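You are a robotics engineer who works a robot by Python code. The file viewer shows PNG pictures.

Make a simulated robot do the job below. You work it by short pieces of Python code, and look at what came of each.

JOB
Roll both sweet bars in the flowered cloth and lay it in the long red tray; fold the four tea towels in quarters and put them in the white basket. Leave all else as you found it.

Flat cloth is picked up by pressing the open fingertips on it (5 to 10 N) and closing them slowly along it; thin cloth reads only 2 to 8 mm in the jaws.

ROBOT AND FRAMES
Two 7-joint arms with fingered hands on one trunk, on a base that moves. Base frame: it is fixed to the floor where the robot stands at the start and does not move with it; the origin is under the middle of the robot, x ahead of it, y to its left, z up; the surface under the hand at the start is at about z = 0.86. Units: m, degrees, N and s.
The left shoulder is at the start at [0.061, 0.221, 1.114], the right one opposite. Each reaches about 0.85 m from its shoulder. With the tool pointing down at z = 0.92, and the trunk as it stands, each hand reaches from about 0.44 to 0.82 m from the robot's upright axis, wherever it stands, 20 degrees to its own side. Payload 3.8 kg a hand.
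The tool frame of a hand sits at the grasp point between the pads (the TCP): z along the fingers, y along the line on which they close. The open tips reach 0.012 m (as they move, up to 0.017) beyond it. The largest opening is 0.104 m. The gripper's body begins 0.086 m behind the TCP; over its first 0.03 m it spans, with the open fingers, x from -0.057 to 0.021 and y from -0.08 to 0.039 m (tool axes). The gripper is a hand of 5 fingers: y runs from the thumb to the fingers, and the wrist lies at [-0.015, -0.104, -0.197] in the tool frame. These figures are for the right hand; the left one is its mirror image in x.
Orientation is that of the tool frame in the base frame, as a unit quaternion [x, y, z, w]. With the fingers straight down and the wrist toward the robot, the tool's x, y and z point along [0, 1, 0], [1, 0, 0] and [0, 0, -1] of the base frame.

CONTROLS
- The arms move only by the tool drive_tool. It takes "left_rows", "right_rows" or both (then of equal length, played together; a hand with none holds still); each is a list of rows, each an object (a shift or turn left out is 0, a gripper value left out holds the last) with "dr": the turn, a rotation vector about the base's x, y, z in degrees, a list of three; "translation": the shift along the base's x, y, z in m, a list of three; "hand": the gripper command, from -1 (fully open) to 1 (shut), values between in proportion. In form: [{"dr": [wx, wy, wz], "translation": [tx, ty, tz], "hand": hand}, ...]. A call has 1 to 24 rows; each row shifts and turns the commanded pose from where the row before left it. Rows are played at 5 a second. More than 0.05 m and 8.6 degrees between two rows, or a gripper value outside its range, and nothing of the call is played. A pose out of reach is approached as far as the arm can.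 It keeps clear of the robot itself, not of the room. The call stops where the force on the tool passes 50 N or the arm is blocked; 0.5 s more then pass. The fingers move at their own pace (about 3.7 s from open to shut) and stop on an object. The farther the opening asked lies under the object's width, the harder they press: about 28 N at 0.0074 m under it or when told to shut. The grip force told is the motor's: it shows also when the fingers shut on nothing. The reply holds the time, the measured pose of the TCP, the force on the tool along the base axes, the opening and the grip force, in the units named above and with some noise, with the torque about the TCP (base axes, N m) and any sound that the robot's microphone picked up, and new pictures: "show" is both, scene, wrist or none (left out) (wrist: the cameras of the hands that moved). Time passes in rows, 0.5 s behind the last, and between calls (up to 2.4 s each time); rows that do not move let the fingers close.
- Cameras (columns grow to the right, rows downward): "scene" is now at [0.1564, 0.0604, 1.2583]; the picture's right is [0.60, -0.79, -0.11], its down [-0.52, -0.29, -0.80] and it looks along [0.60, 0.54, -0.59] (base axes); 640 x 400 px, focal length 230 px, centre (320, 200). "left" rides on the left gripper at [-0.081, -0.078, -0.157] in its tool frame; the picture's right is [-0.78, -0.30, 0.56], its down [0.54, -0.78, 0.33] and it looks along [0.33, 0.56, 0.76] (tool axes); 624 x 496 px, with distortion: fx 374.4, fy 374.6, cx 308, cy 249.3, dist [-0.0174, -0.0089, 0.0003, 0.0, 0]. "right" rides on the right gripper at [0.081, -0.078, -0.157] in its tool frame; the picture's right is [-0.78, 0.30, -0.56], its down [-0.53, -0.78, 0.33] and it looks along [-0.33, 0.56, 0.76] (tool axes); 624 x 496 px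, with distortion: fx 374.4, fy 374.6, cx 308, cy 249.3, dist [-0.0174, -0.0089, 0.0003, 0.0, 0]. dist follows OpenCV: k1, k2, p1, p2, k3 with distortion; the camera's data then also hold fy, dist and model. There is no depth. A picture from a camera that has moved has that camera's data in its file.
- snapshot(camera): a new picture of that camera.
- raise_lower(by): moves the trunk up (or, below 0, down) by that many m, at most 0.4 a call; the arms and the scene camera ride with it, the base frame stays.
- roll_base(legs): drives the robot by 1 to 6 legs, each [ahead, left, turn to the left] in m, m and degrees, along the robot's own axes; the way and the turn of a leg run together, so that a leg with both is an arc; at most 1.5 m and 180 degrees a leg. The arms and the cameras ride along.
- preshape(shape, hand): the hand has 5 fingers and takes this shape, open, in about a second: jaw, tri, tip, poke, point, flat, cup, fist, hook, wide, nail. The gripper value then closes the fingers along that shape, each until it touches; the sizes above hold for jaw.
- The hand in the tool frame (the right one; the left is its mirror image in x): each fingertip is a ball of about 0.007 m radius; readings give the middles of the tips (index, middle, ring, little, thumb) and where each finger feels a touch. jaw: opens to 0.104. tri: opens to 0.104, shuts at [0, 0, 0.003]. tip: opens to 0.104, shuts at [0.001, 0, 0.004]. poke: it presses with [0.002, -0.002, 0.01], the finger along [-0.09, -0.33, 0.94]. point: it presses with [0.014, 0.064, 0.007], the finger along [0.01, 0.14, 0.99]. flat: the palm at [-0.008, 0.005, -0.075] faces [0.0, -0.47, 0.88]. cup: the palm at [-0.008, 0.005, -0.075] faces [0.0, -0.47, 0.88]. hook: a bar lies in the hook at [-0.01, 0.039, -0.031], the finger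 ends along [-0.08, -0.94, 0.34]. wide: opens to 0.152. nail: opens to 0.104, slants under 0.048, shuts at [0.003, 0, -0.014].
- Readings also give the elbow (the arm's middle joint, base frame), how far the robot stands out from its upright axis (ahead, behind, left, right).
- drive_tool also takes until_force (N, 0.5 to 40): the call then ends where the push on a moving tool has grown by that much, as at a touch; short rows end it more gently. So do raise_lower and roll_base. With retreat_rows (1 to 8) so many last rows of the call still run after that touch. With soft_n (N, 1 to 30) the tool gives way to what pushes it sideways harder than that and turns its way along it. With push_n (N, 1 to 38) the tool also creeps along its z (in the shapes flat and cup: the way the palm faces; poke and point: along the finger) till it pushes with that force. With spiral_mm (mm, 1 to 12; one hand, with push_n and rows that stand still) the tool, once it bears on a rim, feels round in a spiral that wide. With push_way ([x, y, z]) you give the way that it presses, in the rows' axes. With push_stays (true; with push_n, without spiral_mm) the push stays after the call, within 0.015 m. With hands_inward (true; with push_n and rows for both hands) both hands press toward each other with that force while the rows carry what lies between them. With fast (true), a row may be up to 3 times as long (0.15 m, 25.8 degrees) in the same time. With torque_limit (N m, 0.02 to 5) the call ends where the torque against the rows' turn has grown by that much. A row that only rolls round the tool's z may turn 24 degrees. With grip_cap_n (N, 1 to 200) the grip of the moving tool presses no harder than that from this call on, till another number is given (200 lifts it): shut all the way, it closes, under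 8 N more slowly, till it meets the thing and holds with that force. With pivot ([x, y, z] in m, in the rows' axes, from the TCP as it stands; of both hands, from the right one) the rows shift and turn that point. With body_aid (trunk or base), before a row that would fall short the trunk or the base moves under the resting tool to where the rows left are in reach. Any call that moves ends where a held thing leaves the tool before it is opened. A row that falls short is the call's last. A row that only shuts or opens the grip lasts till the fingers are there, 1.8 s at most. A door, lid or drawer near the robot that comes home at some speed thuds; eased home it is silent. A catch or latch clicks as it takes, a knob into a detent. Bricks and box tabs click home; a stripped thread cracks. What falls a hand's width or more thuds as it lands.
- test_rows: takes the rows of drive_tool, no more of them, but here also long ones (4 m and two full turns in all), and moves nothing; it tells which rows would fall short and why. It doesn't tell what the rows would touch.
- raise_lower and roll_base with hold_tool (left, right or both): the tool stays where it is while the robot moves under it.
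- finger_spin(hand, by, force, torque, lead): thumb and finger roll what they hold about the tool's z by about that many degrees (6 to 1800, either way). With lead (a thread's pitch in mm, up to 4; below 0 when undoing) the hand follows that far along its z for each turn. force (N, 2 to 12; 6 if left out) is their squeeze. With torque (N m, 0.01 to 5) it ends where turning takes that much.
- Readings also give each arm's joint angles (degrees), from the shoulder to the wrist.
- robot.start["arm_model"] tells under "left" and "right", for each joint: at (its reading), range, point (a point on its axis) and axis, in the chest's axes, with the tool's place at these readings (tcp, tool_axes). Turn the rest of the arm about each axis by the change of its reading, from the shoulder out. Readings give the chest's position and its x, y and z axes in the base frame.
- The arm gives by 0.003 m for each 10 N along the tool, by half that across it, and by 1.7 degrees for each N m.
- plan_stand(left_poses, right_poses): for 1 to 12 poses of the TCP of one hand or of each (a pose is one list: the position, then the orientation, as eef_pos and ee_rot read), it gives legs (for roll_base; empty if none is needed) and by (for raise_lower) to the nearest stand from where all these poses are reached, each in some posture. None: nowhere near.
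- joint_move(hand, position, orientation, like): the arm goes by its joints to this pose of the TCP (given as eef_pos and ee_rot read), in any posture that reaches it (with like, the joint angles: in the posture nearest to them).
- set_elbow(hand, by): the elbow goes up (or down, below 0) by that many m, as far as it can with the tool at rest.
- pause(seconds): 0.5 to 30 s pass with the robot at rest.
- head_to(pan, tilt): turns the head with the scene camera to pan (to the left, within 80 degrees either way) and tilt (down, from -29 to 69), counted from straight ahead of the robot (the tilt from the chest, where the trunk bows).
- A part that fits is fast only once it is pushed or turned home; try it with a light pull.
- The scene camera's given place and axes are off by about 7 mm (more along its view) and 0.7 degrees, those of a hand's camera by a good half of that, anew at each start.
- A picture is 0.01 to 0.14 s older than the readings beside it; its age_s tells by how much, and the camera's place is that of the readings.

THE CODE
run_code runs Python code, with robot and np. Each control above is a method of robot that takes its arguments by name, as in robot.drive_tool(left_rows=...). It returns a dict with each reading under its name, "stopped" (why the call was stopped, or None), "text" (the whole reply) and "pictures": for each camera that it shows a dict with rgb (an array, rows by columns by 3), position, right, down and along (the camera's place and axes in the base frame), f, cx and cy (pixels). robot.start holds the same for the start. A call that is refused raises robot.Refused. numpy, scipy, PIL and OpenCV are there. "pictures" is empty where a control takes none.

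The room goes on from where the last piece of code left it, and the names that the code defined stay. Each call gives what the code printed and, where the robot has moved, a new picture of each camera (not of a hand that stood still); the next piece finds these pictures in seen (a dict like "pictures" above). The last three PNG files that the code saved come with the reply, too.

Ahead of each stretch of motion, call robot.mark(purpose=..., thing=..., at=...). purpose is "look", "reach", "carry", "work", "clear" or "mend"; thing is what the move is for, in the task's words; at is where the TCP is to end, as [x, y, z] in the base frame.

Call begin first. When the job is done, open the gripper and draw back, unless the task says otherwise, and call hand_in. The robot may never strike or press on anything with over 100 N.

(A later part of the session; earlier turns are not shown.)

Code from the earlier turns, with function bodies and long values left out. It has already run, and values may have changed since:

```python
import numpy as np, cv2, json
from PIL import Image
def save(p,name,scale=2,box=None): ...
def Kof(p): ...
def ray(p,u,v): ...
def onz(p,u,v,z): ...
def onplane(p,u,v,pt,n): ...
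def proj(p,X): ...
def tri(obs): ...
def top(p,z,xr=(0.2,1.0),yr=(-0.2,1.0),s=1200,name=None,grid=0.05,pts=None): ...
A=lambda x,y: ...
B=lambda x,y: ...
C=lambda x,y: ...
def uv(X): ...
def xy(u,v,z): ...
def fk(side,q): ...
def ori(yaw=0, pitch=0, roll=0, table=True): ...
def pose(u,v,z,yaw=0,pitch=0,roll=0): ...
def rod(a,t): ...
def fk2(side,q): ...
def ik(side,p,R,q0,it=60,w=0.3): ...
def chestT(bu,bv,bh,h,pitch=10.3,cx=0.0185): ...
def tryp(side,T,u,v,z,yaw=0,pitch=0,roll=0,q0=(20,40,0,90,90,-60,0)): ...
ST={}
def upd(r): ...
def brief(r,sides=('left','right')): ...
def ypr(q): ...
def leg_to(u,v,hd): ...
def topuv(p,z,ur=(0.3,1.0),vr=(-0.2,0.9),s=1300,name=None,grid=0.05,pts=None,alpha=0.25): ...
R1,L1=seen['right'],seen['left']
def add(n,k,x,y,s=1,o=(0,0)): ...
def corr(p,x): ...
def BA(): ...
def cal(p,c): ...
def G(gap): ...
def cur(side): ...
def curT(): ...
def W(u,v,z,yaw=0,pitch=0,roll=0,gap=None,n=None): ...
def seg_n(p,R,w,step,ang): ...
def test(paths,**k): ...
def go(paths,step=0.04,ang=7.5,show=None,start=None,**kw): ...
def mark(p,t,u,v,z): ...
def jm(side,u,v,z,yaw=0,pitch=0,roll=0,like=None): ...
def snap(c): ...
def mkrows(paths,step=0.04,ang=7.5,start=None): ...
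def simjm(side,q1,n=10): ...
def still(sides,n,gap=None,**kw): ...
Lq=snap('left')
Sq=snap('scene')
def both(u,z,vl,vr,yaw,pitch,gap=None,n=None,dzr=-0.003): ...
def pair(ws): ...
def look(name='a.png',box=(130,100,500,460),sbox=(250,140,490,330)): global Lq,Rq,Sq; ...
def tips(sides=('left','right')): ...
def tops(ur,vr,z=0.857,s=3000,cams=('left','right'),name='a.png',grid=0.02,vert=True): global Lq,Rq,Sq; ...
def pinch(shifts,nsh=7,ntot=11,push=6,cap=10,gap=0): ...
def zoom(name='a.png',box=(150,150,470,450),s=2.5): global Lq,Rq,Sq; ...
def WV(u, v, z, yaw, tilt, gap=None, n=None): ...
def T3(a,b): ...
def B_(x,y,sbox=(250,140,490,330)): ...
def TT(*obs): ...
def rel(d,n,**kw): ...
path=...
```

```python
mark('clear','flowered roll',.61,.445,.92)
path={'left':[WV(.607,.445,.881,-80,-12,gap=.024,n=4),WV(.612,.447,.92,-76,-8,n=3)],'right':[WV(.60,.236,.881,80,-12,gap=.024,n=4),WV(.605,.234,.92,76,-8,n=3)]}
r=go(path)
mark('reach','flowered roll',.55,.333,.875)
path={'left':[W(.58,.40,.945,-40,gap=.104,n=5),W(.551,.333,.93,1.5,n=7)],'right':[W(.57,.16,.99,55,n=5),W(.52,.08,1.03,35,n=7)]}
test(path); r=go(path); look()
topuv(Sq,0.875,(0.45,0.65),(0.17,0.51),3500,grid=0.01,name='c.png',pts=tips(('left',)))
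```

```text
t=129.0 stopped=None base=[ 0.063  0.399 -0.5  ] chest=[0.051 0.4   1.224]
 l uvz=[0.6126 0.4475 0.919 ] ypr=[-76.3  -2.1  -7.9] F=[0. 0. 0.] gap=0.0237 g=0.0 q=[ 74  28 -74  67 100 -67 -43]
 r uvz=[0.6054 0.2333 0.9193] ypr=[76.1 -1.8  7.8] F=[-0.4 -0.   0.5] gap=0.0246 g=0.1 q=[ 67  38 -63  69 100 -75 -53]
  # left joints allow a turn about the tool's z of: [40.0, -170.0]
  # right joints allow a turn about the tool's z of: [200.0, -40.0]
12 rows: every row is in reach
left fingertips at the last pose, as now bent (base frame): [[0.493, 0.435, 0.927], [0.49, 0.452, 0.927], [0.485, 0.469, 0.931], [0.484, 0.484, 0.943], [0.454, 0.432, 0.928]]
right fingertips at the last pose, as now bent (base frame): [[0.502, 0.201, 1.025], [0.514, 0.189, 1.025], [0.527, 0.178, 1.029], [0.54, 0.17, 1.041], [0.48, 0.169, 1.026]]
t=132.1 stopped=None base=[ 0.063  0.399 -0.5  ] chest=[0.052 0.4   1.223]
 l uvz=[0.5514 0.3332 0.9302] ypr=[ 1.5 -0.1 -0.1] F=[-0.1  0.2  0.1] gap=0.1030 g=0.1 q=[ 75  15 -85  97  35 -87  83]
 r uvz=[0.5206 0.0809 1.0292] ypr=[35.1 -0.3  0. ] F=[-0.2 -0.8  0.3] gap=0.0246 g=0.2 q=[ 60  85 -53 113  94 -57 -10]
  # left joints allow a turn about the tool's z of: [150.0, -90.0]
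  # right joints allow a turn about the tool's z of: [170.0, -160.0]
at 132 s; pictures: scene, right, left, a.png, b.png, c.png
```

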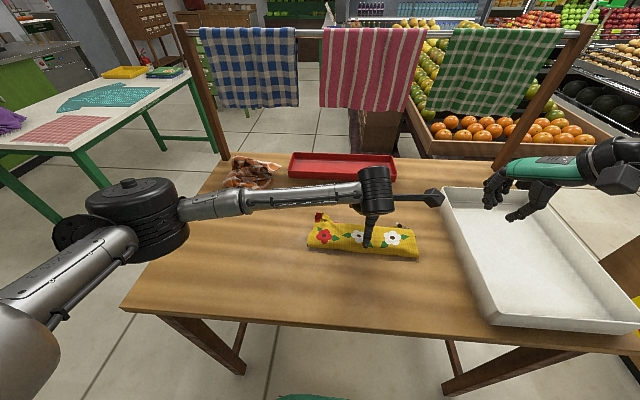

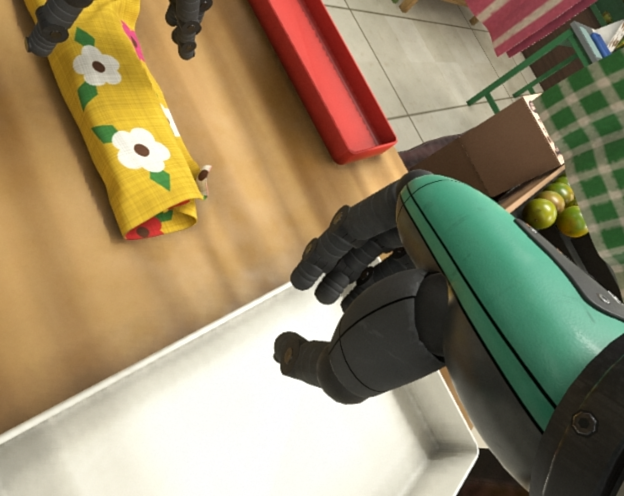

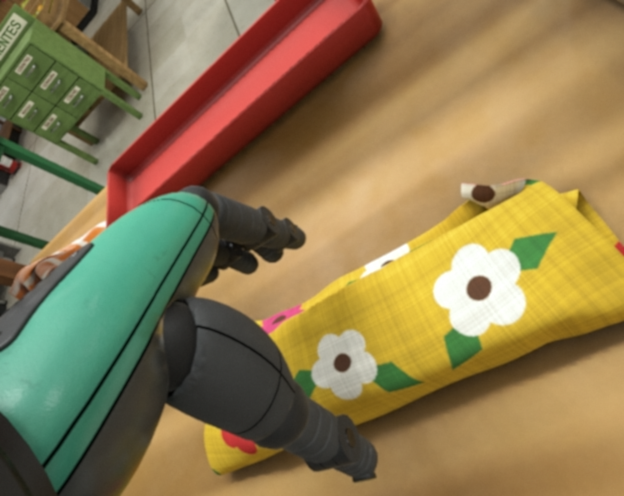

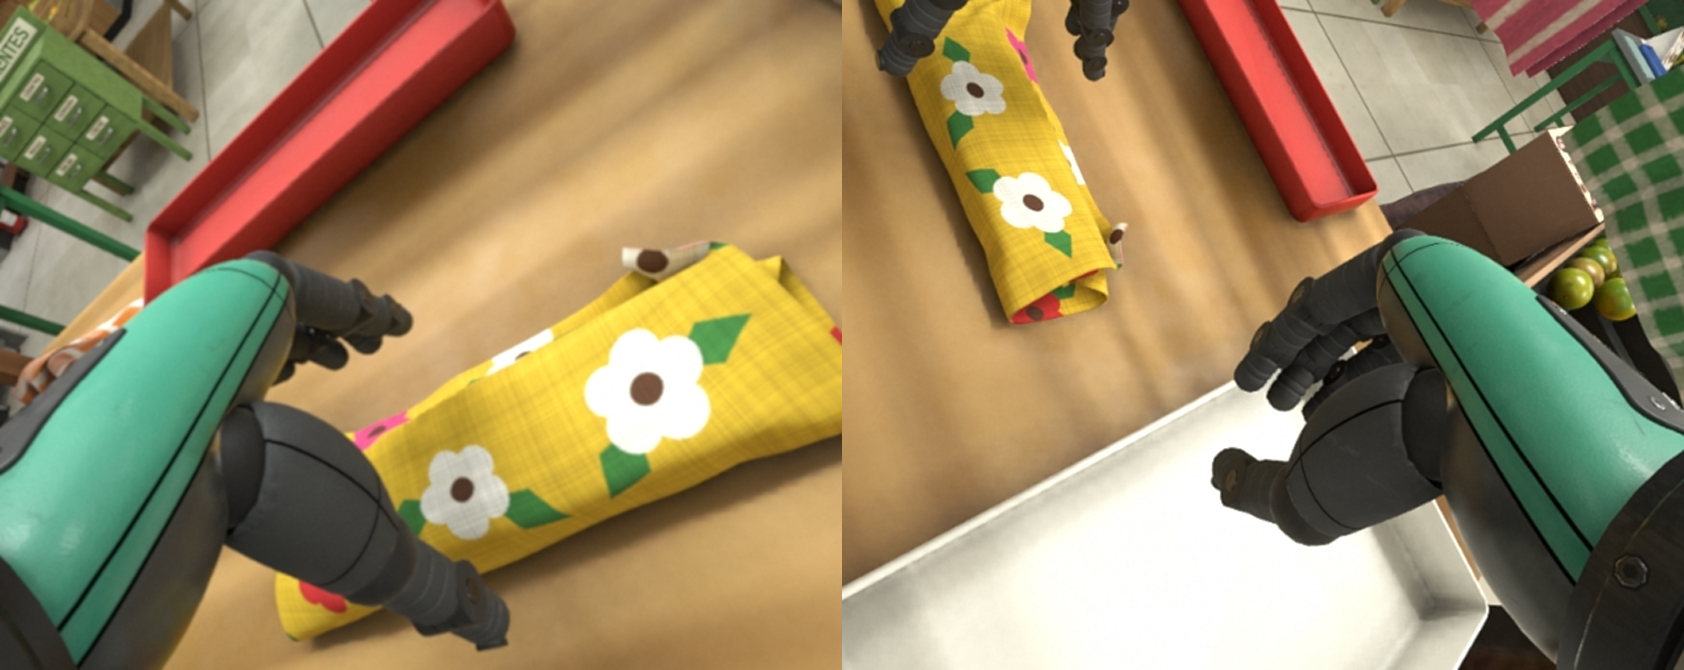

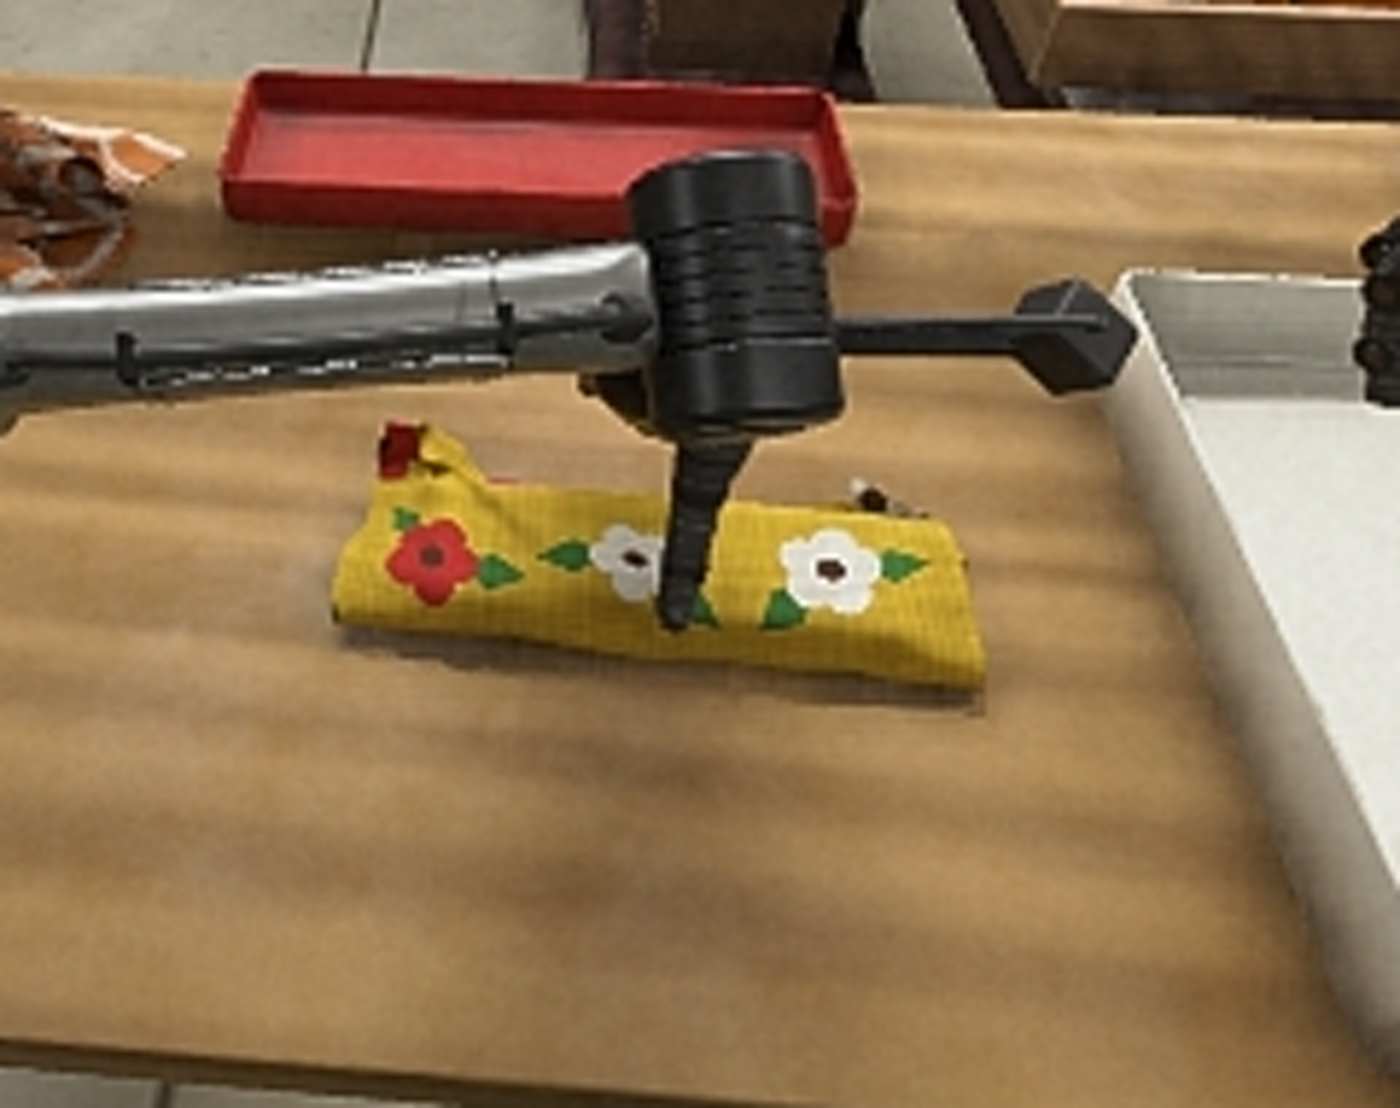

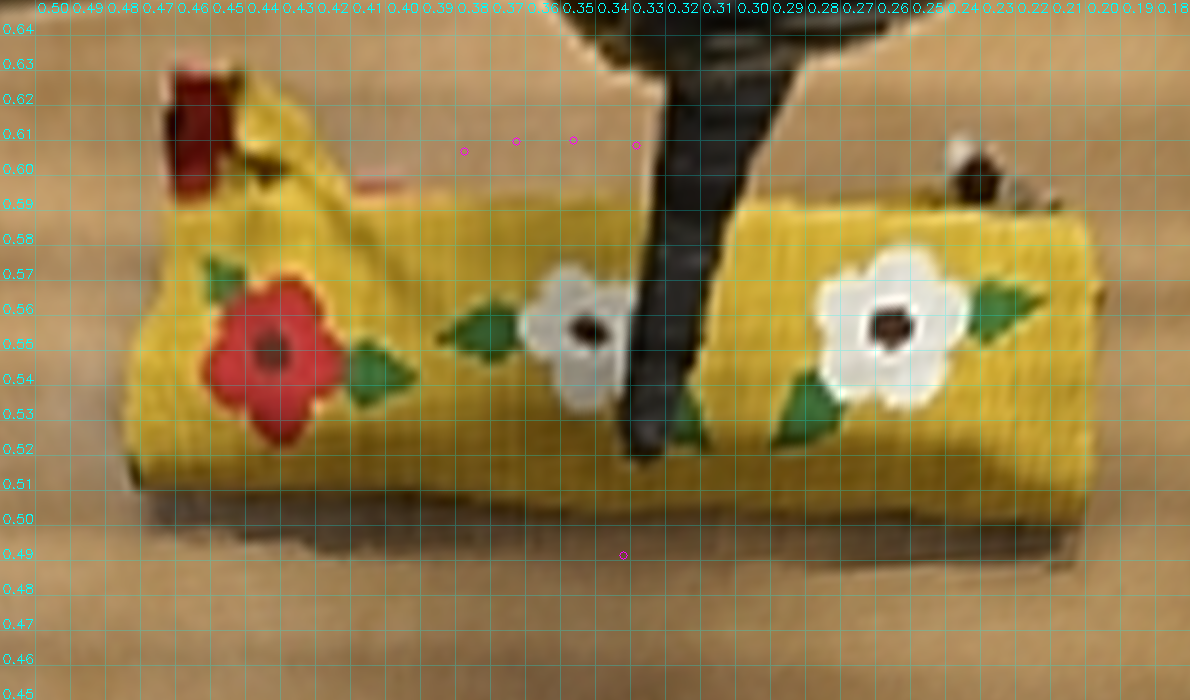

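```python
r=go({'left':[W(.552,.334,.875,1.5,n=4),W(.552,.334,.875,1.5,gap=0,n=5)]},grip_cap_n=22)
r=still(('left',),2)
print(ST['left_fingertips'])
mark('carry','flowered roll',.861,.39,.88)
r=go({'left':[W(.552,.334,.905,1.5,n=4)]})
print(ST['left_ft_torque'],ST['left_fingertips'])
look()
```

```text
t=138.2 stopped=None base=[ 0.063  0.399 -0.5  ] chest=[0.051 0.4   1.224]
 l uvz=[0.552  0.3337 0.8757] ypr=[ 1.4  0.2 -0. ] F=[-0.4 -0.   1.3] gap=0.0619 g=22.4 q=[ 71  14 -89  93  30 -82  85]
  # left_mean force: [-0.77, -0.41, 1.11]
  # left_touch: [-, -, -, -, [-0.0045, -0.0297, 0.0043]]
  # right_mean force: [-0.16, -0.34, 0.03]
  # left joints allow a turn about the tool's z of: [150.0, -90.0]
t=139.0 stopped=None base=[ 0.063  0.399 -0.5  ] chest=[0.051 0.4   1.224]
 l uvz=[0.5518 0.3335 0.8757] ypr=[ 1.4  0.2 -0. ] F=[-0.1  0.4  1.2] gap=0.0619 g=22.2 q=[ 71  14 -89  93  30 -82  85]
  # left_mean force: [-0.33, 0.26, 1.25]
  # left_touch: [-, -, -, -, [-0.0038, -0.0308, 0.0042]]
  # right_mean force: [-0.18, -0.33, 0.03]
  # left joints allow a turn about the tool's z of: [150.0, -90.0]
[[-0.007, 0.0375, 0.007], [0.0124, 0.0348, 0.0062], [0.0271, 0.0341, -0.0001], [0.0417, 0.0352, -0.0128], [-0.0041, -0.0369, 0.0031]]
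t=140.2 stopped=None base=[ 0.063  0.399 -0.5  ] chest=[0.052 0.4   1.224]
 l uvz=[0.5518 0.3334 0.9046] ypr=[1.8 0.  0.2] F=[ 0.1  0.3 -4.3] gap=0.0610 g=21.9 q=[ 72  15 -87  95  32 -85  84]
  # left_touch: [-, -, -, -, [-0.005, -0.0312, 0.0043]]
  # left joints allow a turn about the tool's z of: [150.0, -90.0]
[-0.02, -0.01, -0.01] [[-0.007, 0.0375, 0.007], [0.0124, 0.0348, 0.0062], [0.0279, 0.0331, -0.0001], [0.0417, 0.0315, -0.0125], [-0.0046, -0.0373, 0.0047]]
at 141 s; pictures: scene, left, a.png, b.png
```

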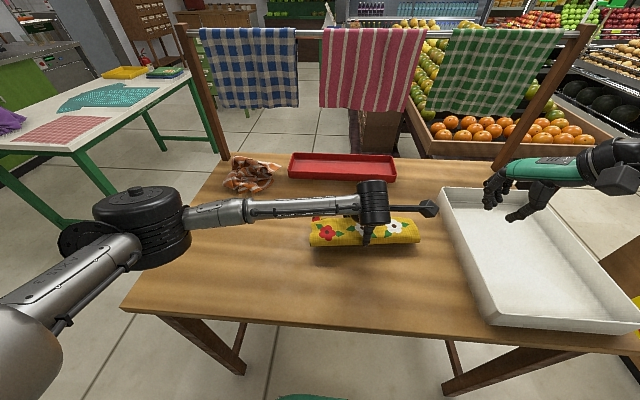

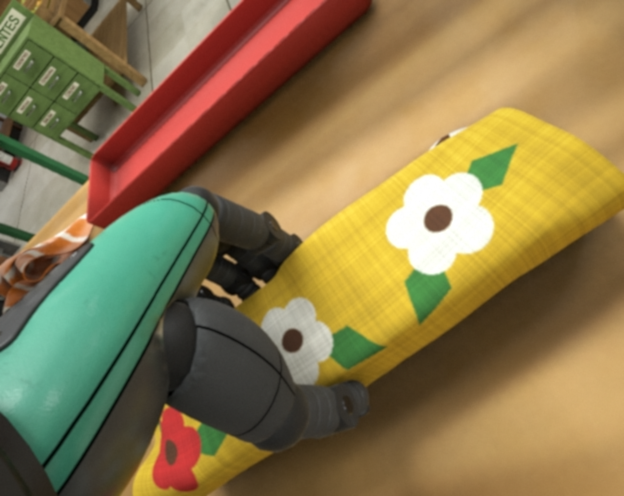

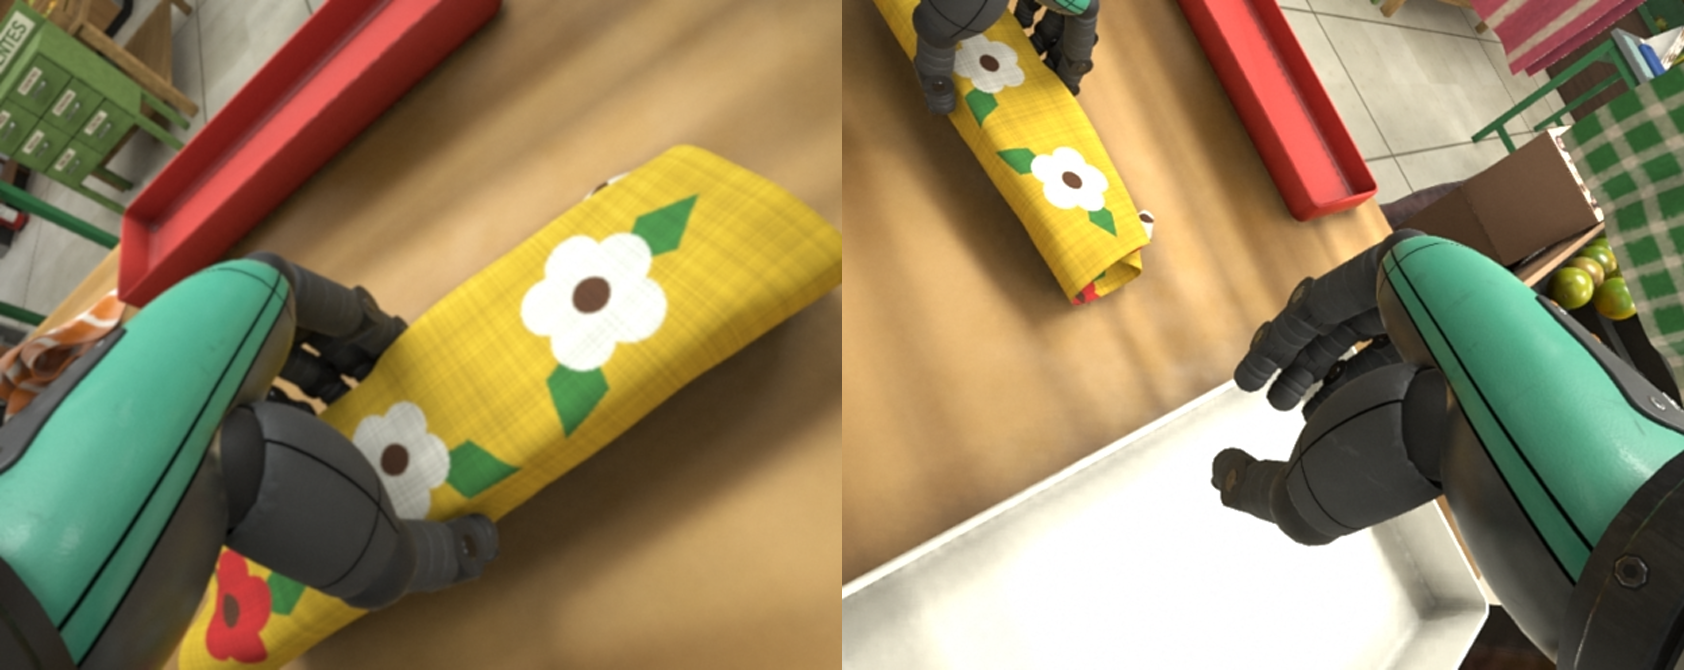

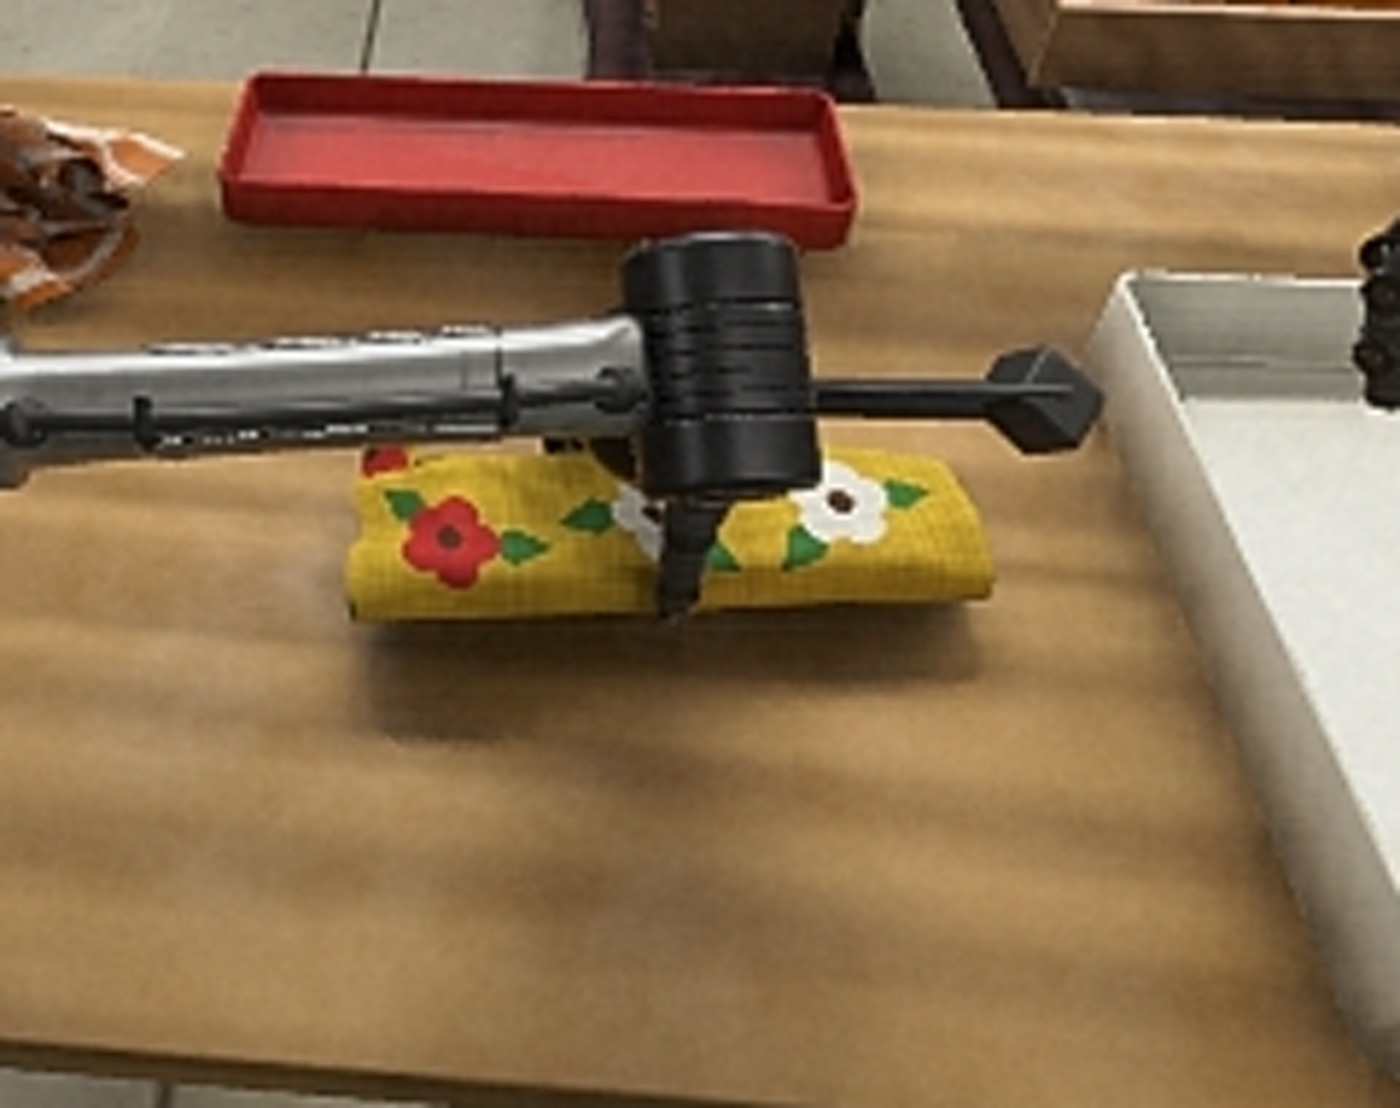

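```python
a=T3((292,340),(109,47));b=T3((437,218),(170,133));c=TT((Lq,172,452),(Sq,*B_(448,538)));print(a,b,c)
d=b[0]-a[0]; print('yaw',np.degrees(np.arctan2(d[0],-d[1])),'was',np.degrees(np.arctan2(.0028,.0861)),'tilt',np.degrees(np.arctan2(d[2],-d[1])))
topuv(Lq,0.885,(0.78,0.98),(0.17,0.62),3000,grid=0.01,name='a.png')
topuv(cal(R1,'right'),0.885,(0.78,0.98),(0.17,0.62),3000,grid=0.01,name='b.png')
```

```text
(array([0.5442, 0.339 , 0.9163]), [0.0007, 0.0007]) (array([0.5601, 0.2546, 0.9159]), [0.001, 0.001]) (array([0.5219, 0.4229, 0.9225]), [0.0015, 0.0015])
yaw 10.668832673002274 was 1.8626209493066788 tilt -0.27154194568449236
at 141 s; pictures: a.png, b.png
```

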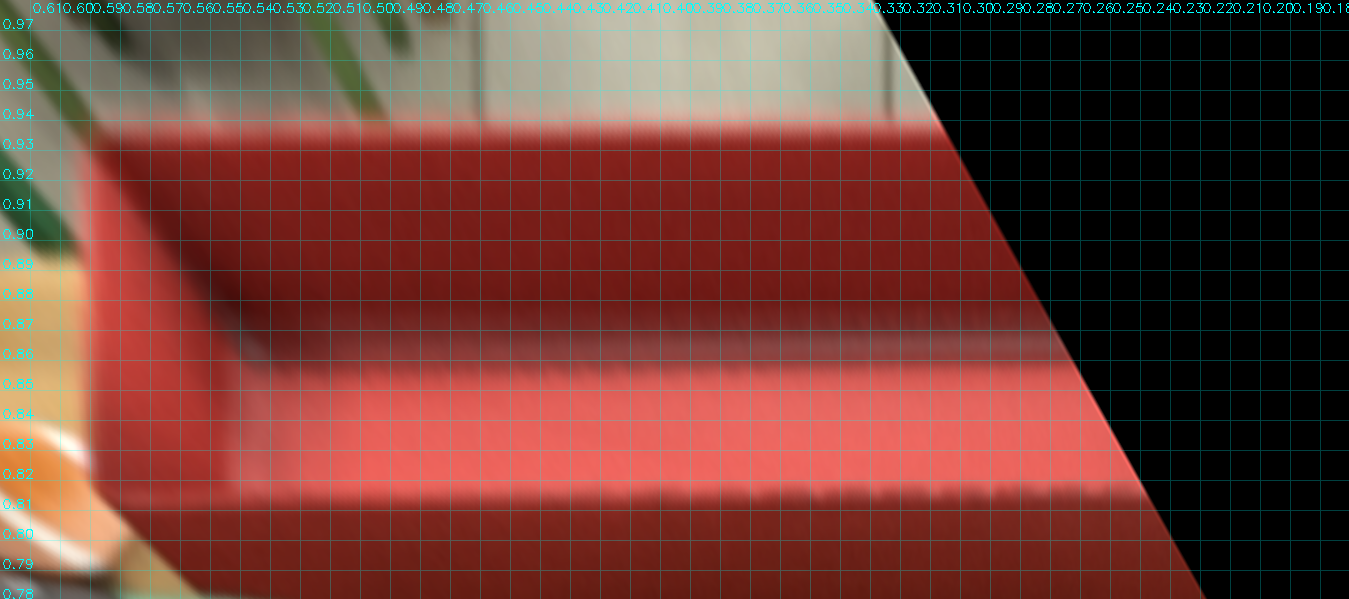

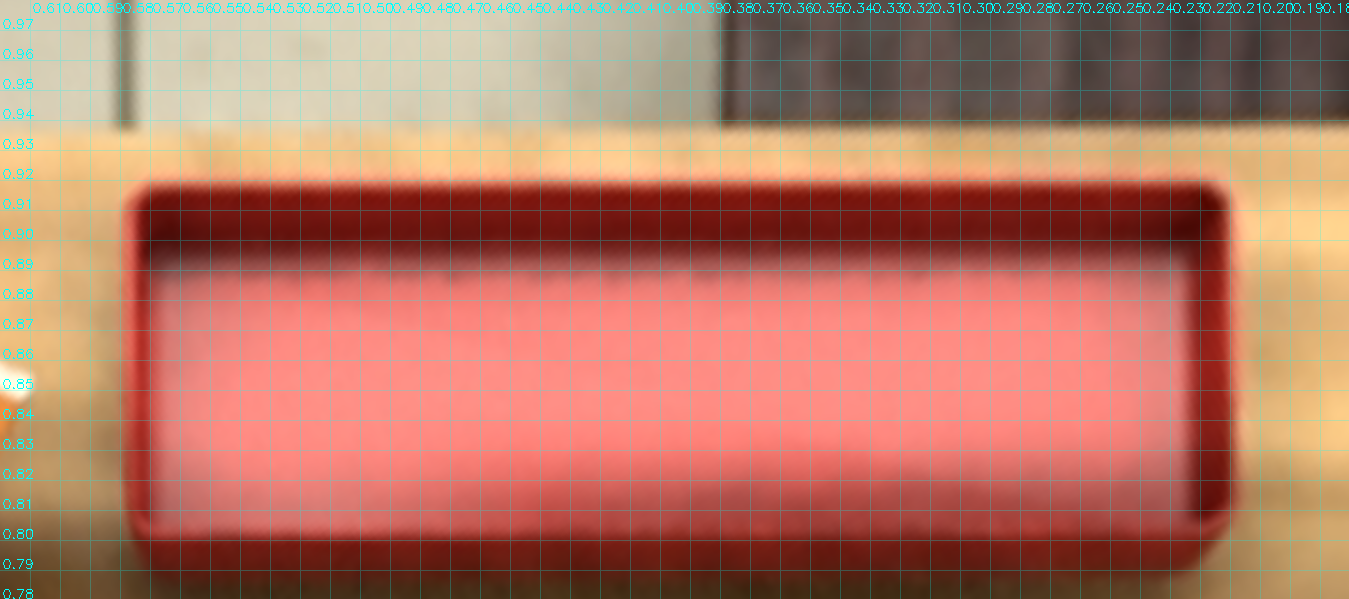

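```python
r=go({'left':[W(.60,.39,.928,-4,n=4),W(.68,.455,.93,-8.8,3,n=5)]})
leg=leg_to(0.145,0.335,0); print(leg)
r=brief(robot.roll_base(legs=[leg])); print(r['stands out'],r['chest axes'])
path={'left':[W(.80,.393,.926,-8.8,3,n=3),W(.858,.392,.918,-8.8,3,n=4),W(.858,.392,.88,-8.8,2,n=4)]}
test(path)
look(sbox=(220,120,460,310))
```

```text
t=143.4 stopped=None base=[ 0.063  0.399 -0.5  ] chest=[0.052 0.4   1.224]
 l uvz=[0.6809 0.4558 0.9294] ypr=[-8.6  2.9 -0.1] F=[-0.1  0.2 -4. ] gap=0.0610 g=21.6 q=[ 77  29 -82  83  44 -61  54]
  # left_touch: [-, -, -, -, [-0.0034, -0.0296, 0.0037]]
  # left joints allow a turn about the tool's z of: [90.0, -90.0]
[0.08273638269175491, -0.06381685794430908, 0.5]
t=147.6 stopped=None base=[ 0.142  0.334 -0.1  ] chest=[0.133 0.336 1.224]
 l uvz=[0.7614 0.3977 0.9301] ypr=[-8.1  2.9 -0.1] F=[-0.1  0.3 -3.9] gap=0.0610 g=21.5 q=[ 77  29 -82  83  44 -61  54]
 r uvz=[0.605  0.0211 1.029 ] ypr=[35.6 -0.3  0. ] F=[-0.1 -0.3  0.1] gap=0.0246 g=0.2 q=[ 60  85 -53 113  94 -57 -10]
  # left_touch: [-, -, -, -, [-0.0044, -0.0305, 0.0049]]
[0.69, 0.37, 0.41, 0.58] [[0.9776, 0.1983, -0.0702], [-0.1988, 0.98, -0.0005], [0.0687, 0.0144, 0.9975]]
11 rows: every row is in reach
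left fingertips at the last pose, as now bent (base frame): [[0.8, 0.552, 0.874], [0.797, 0.57, 0.875], [0.794, 0.586, 0.881], [0.791, 0.6, 0.893], [0.725, 0.549, 0.875]]
at 148 s; pictures: scene, right, left, a.png, b.png
```

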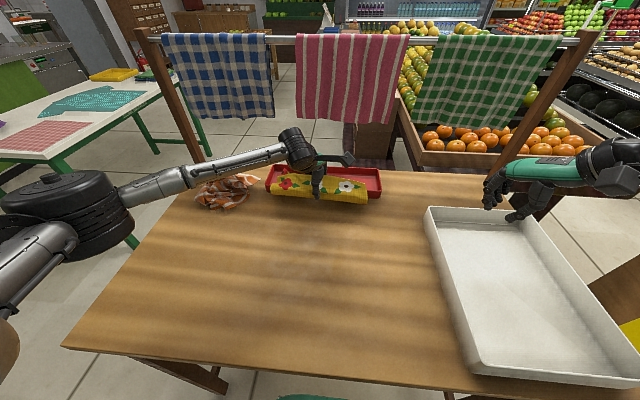

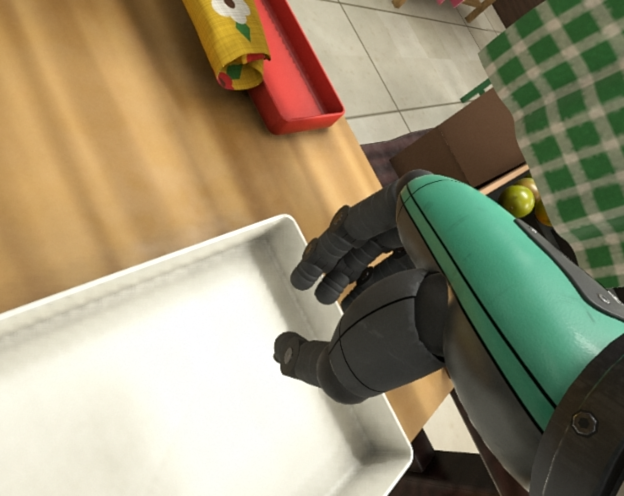

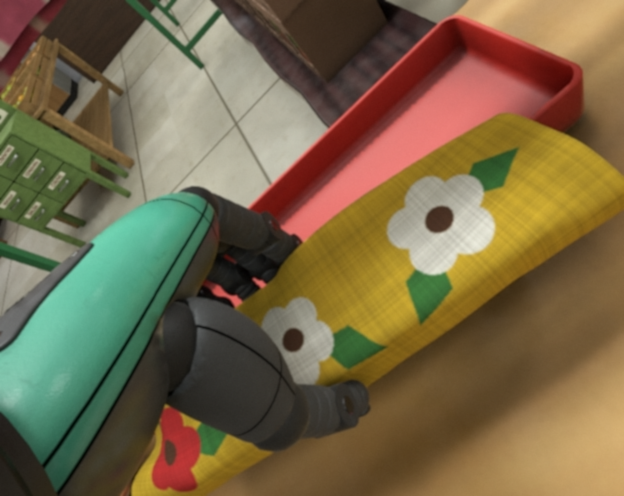

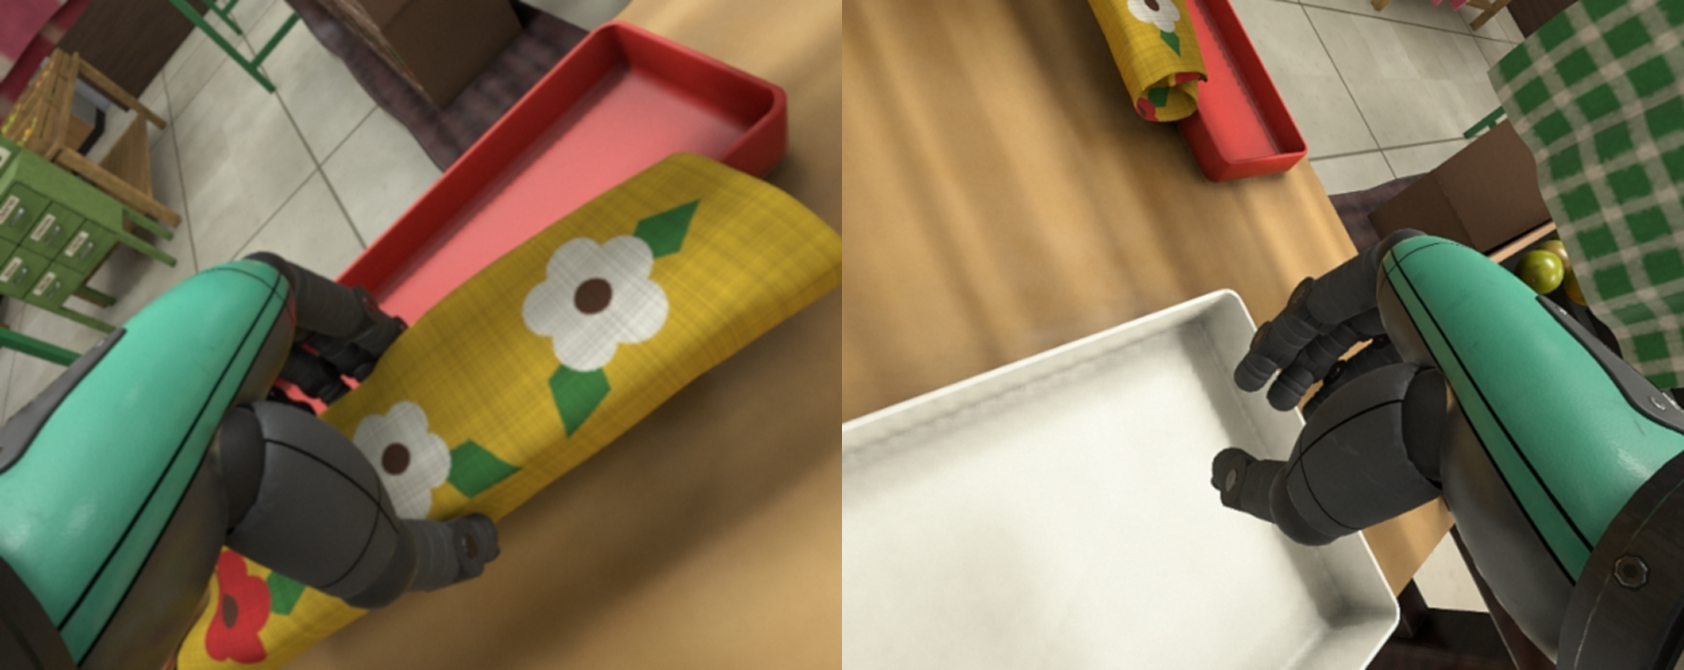

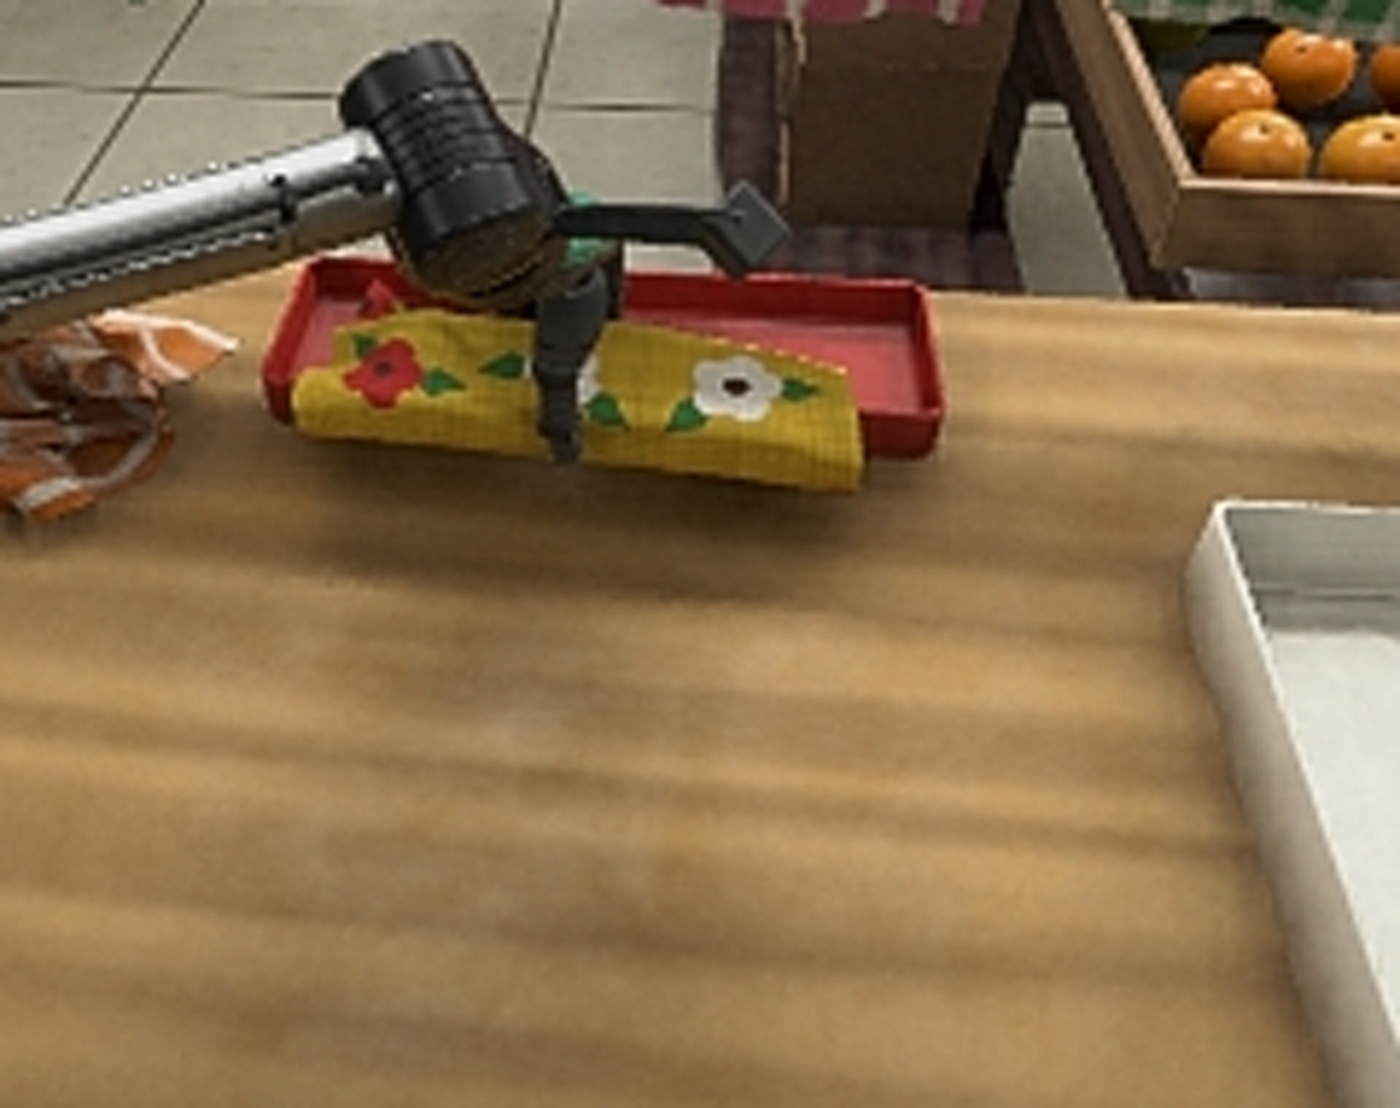

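```python
r=go({'left':[W(.80,.393,.917,-8,3,n=3),W(.861,.392,.913,-8,2,n=5)]})
look(sbox=(220,120,460,310))
Image.fromarray(np.vstack([topuv(p,0.889,(0.76,0.96),(0.17,0.62),2600,grid=0.01,pts=tips(('left',))) for p in (Lq,Sq)])).save('c.png')
```

```text
t=149.9 stopped=None base=[ 0.142  0.334 -0.1  ] chest=[0.134 0.335 1.224]
 l uvz=[0.8611 0.3918 0.9125] ypr=[-8.2  2.1 -0.2] F=[ 0.   0.2 -4.2] gap=0.0607 g=22.2 q=[ 78   7 -78  38  54 -48  30]
  # left_touch: [-, -, -, -, [-0.0038, -0.0297, 0.0041]]
  # left joints allow a turn about the tool's z of: [20.0, -30.0]
at 150 s; pictures: scene, left, a.png, b.png, c.png
```

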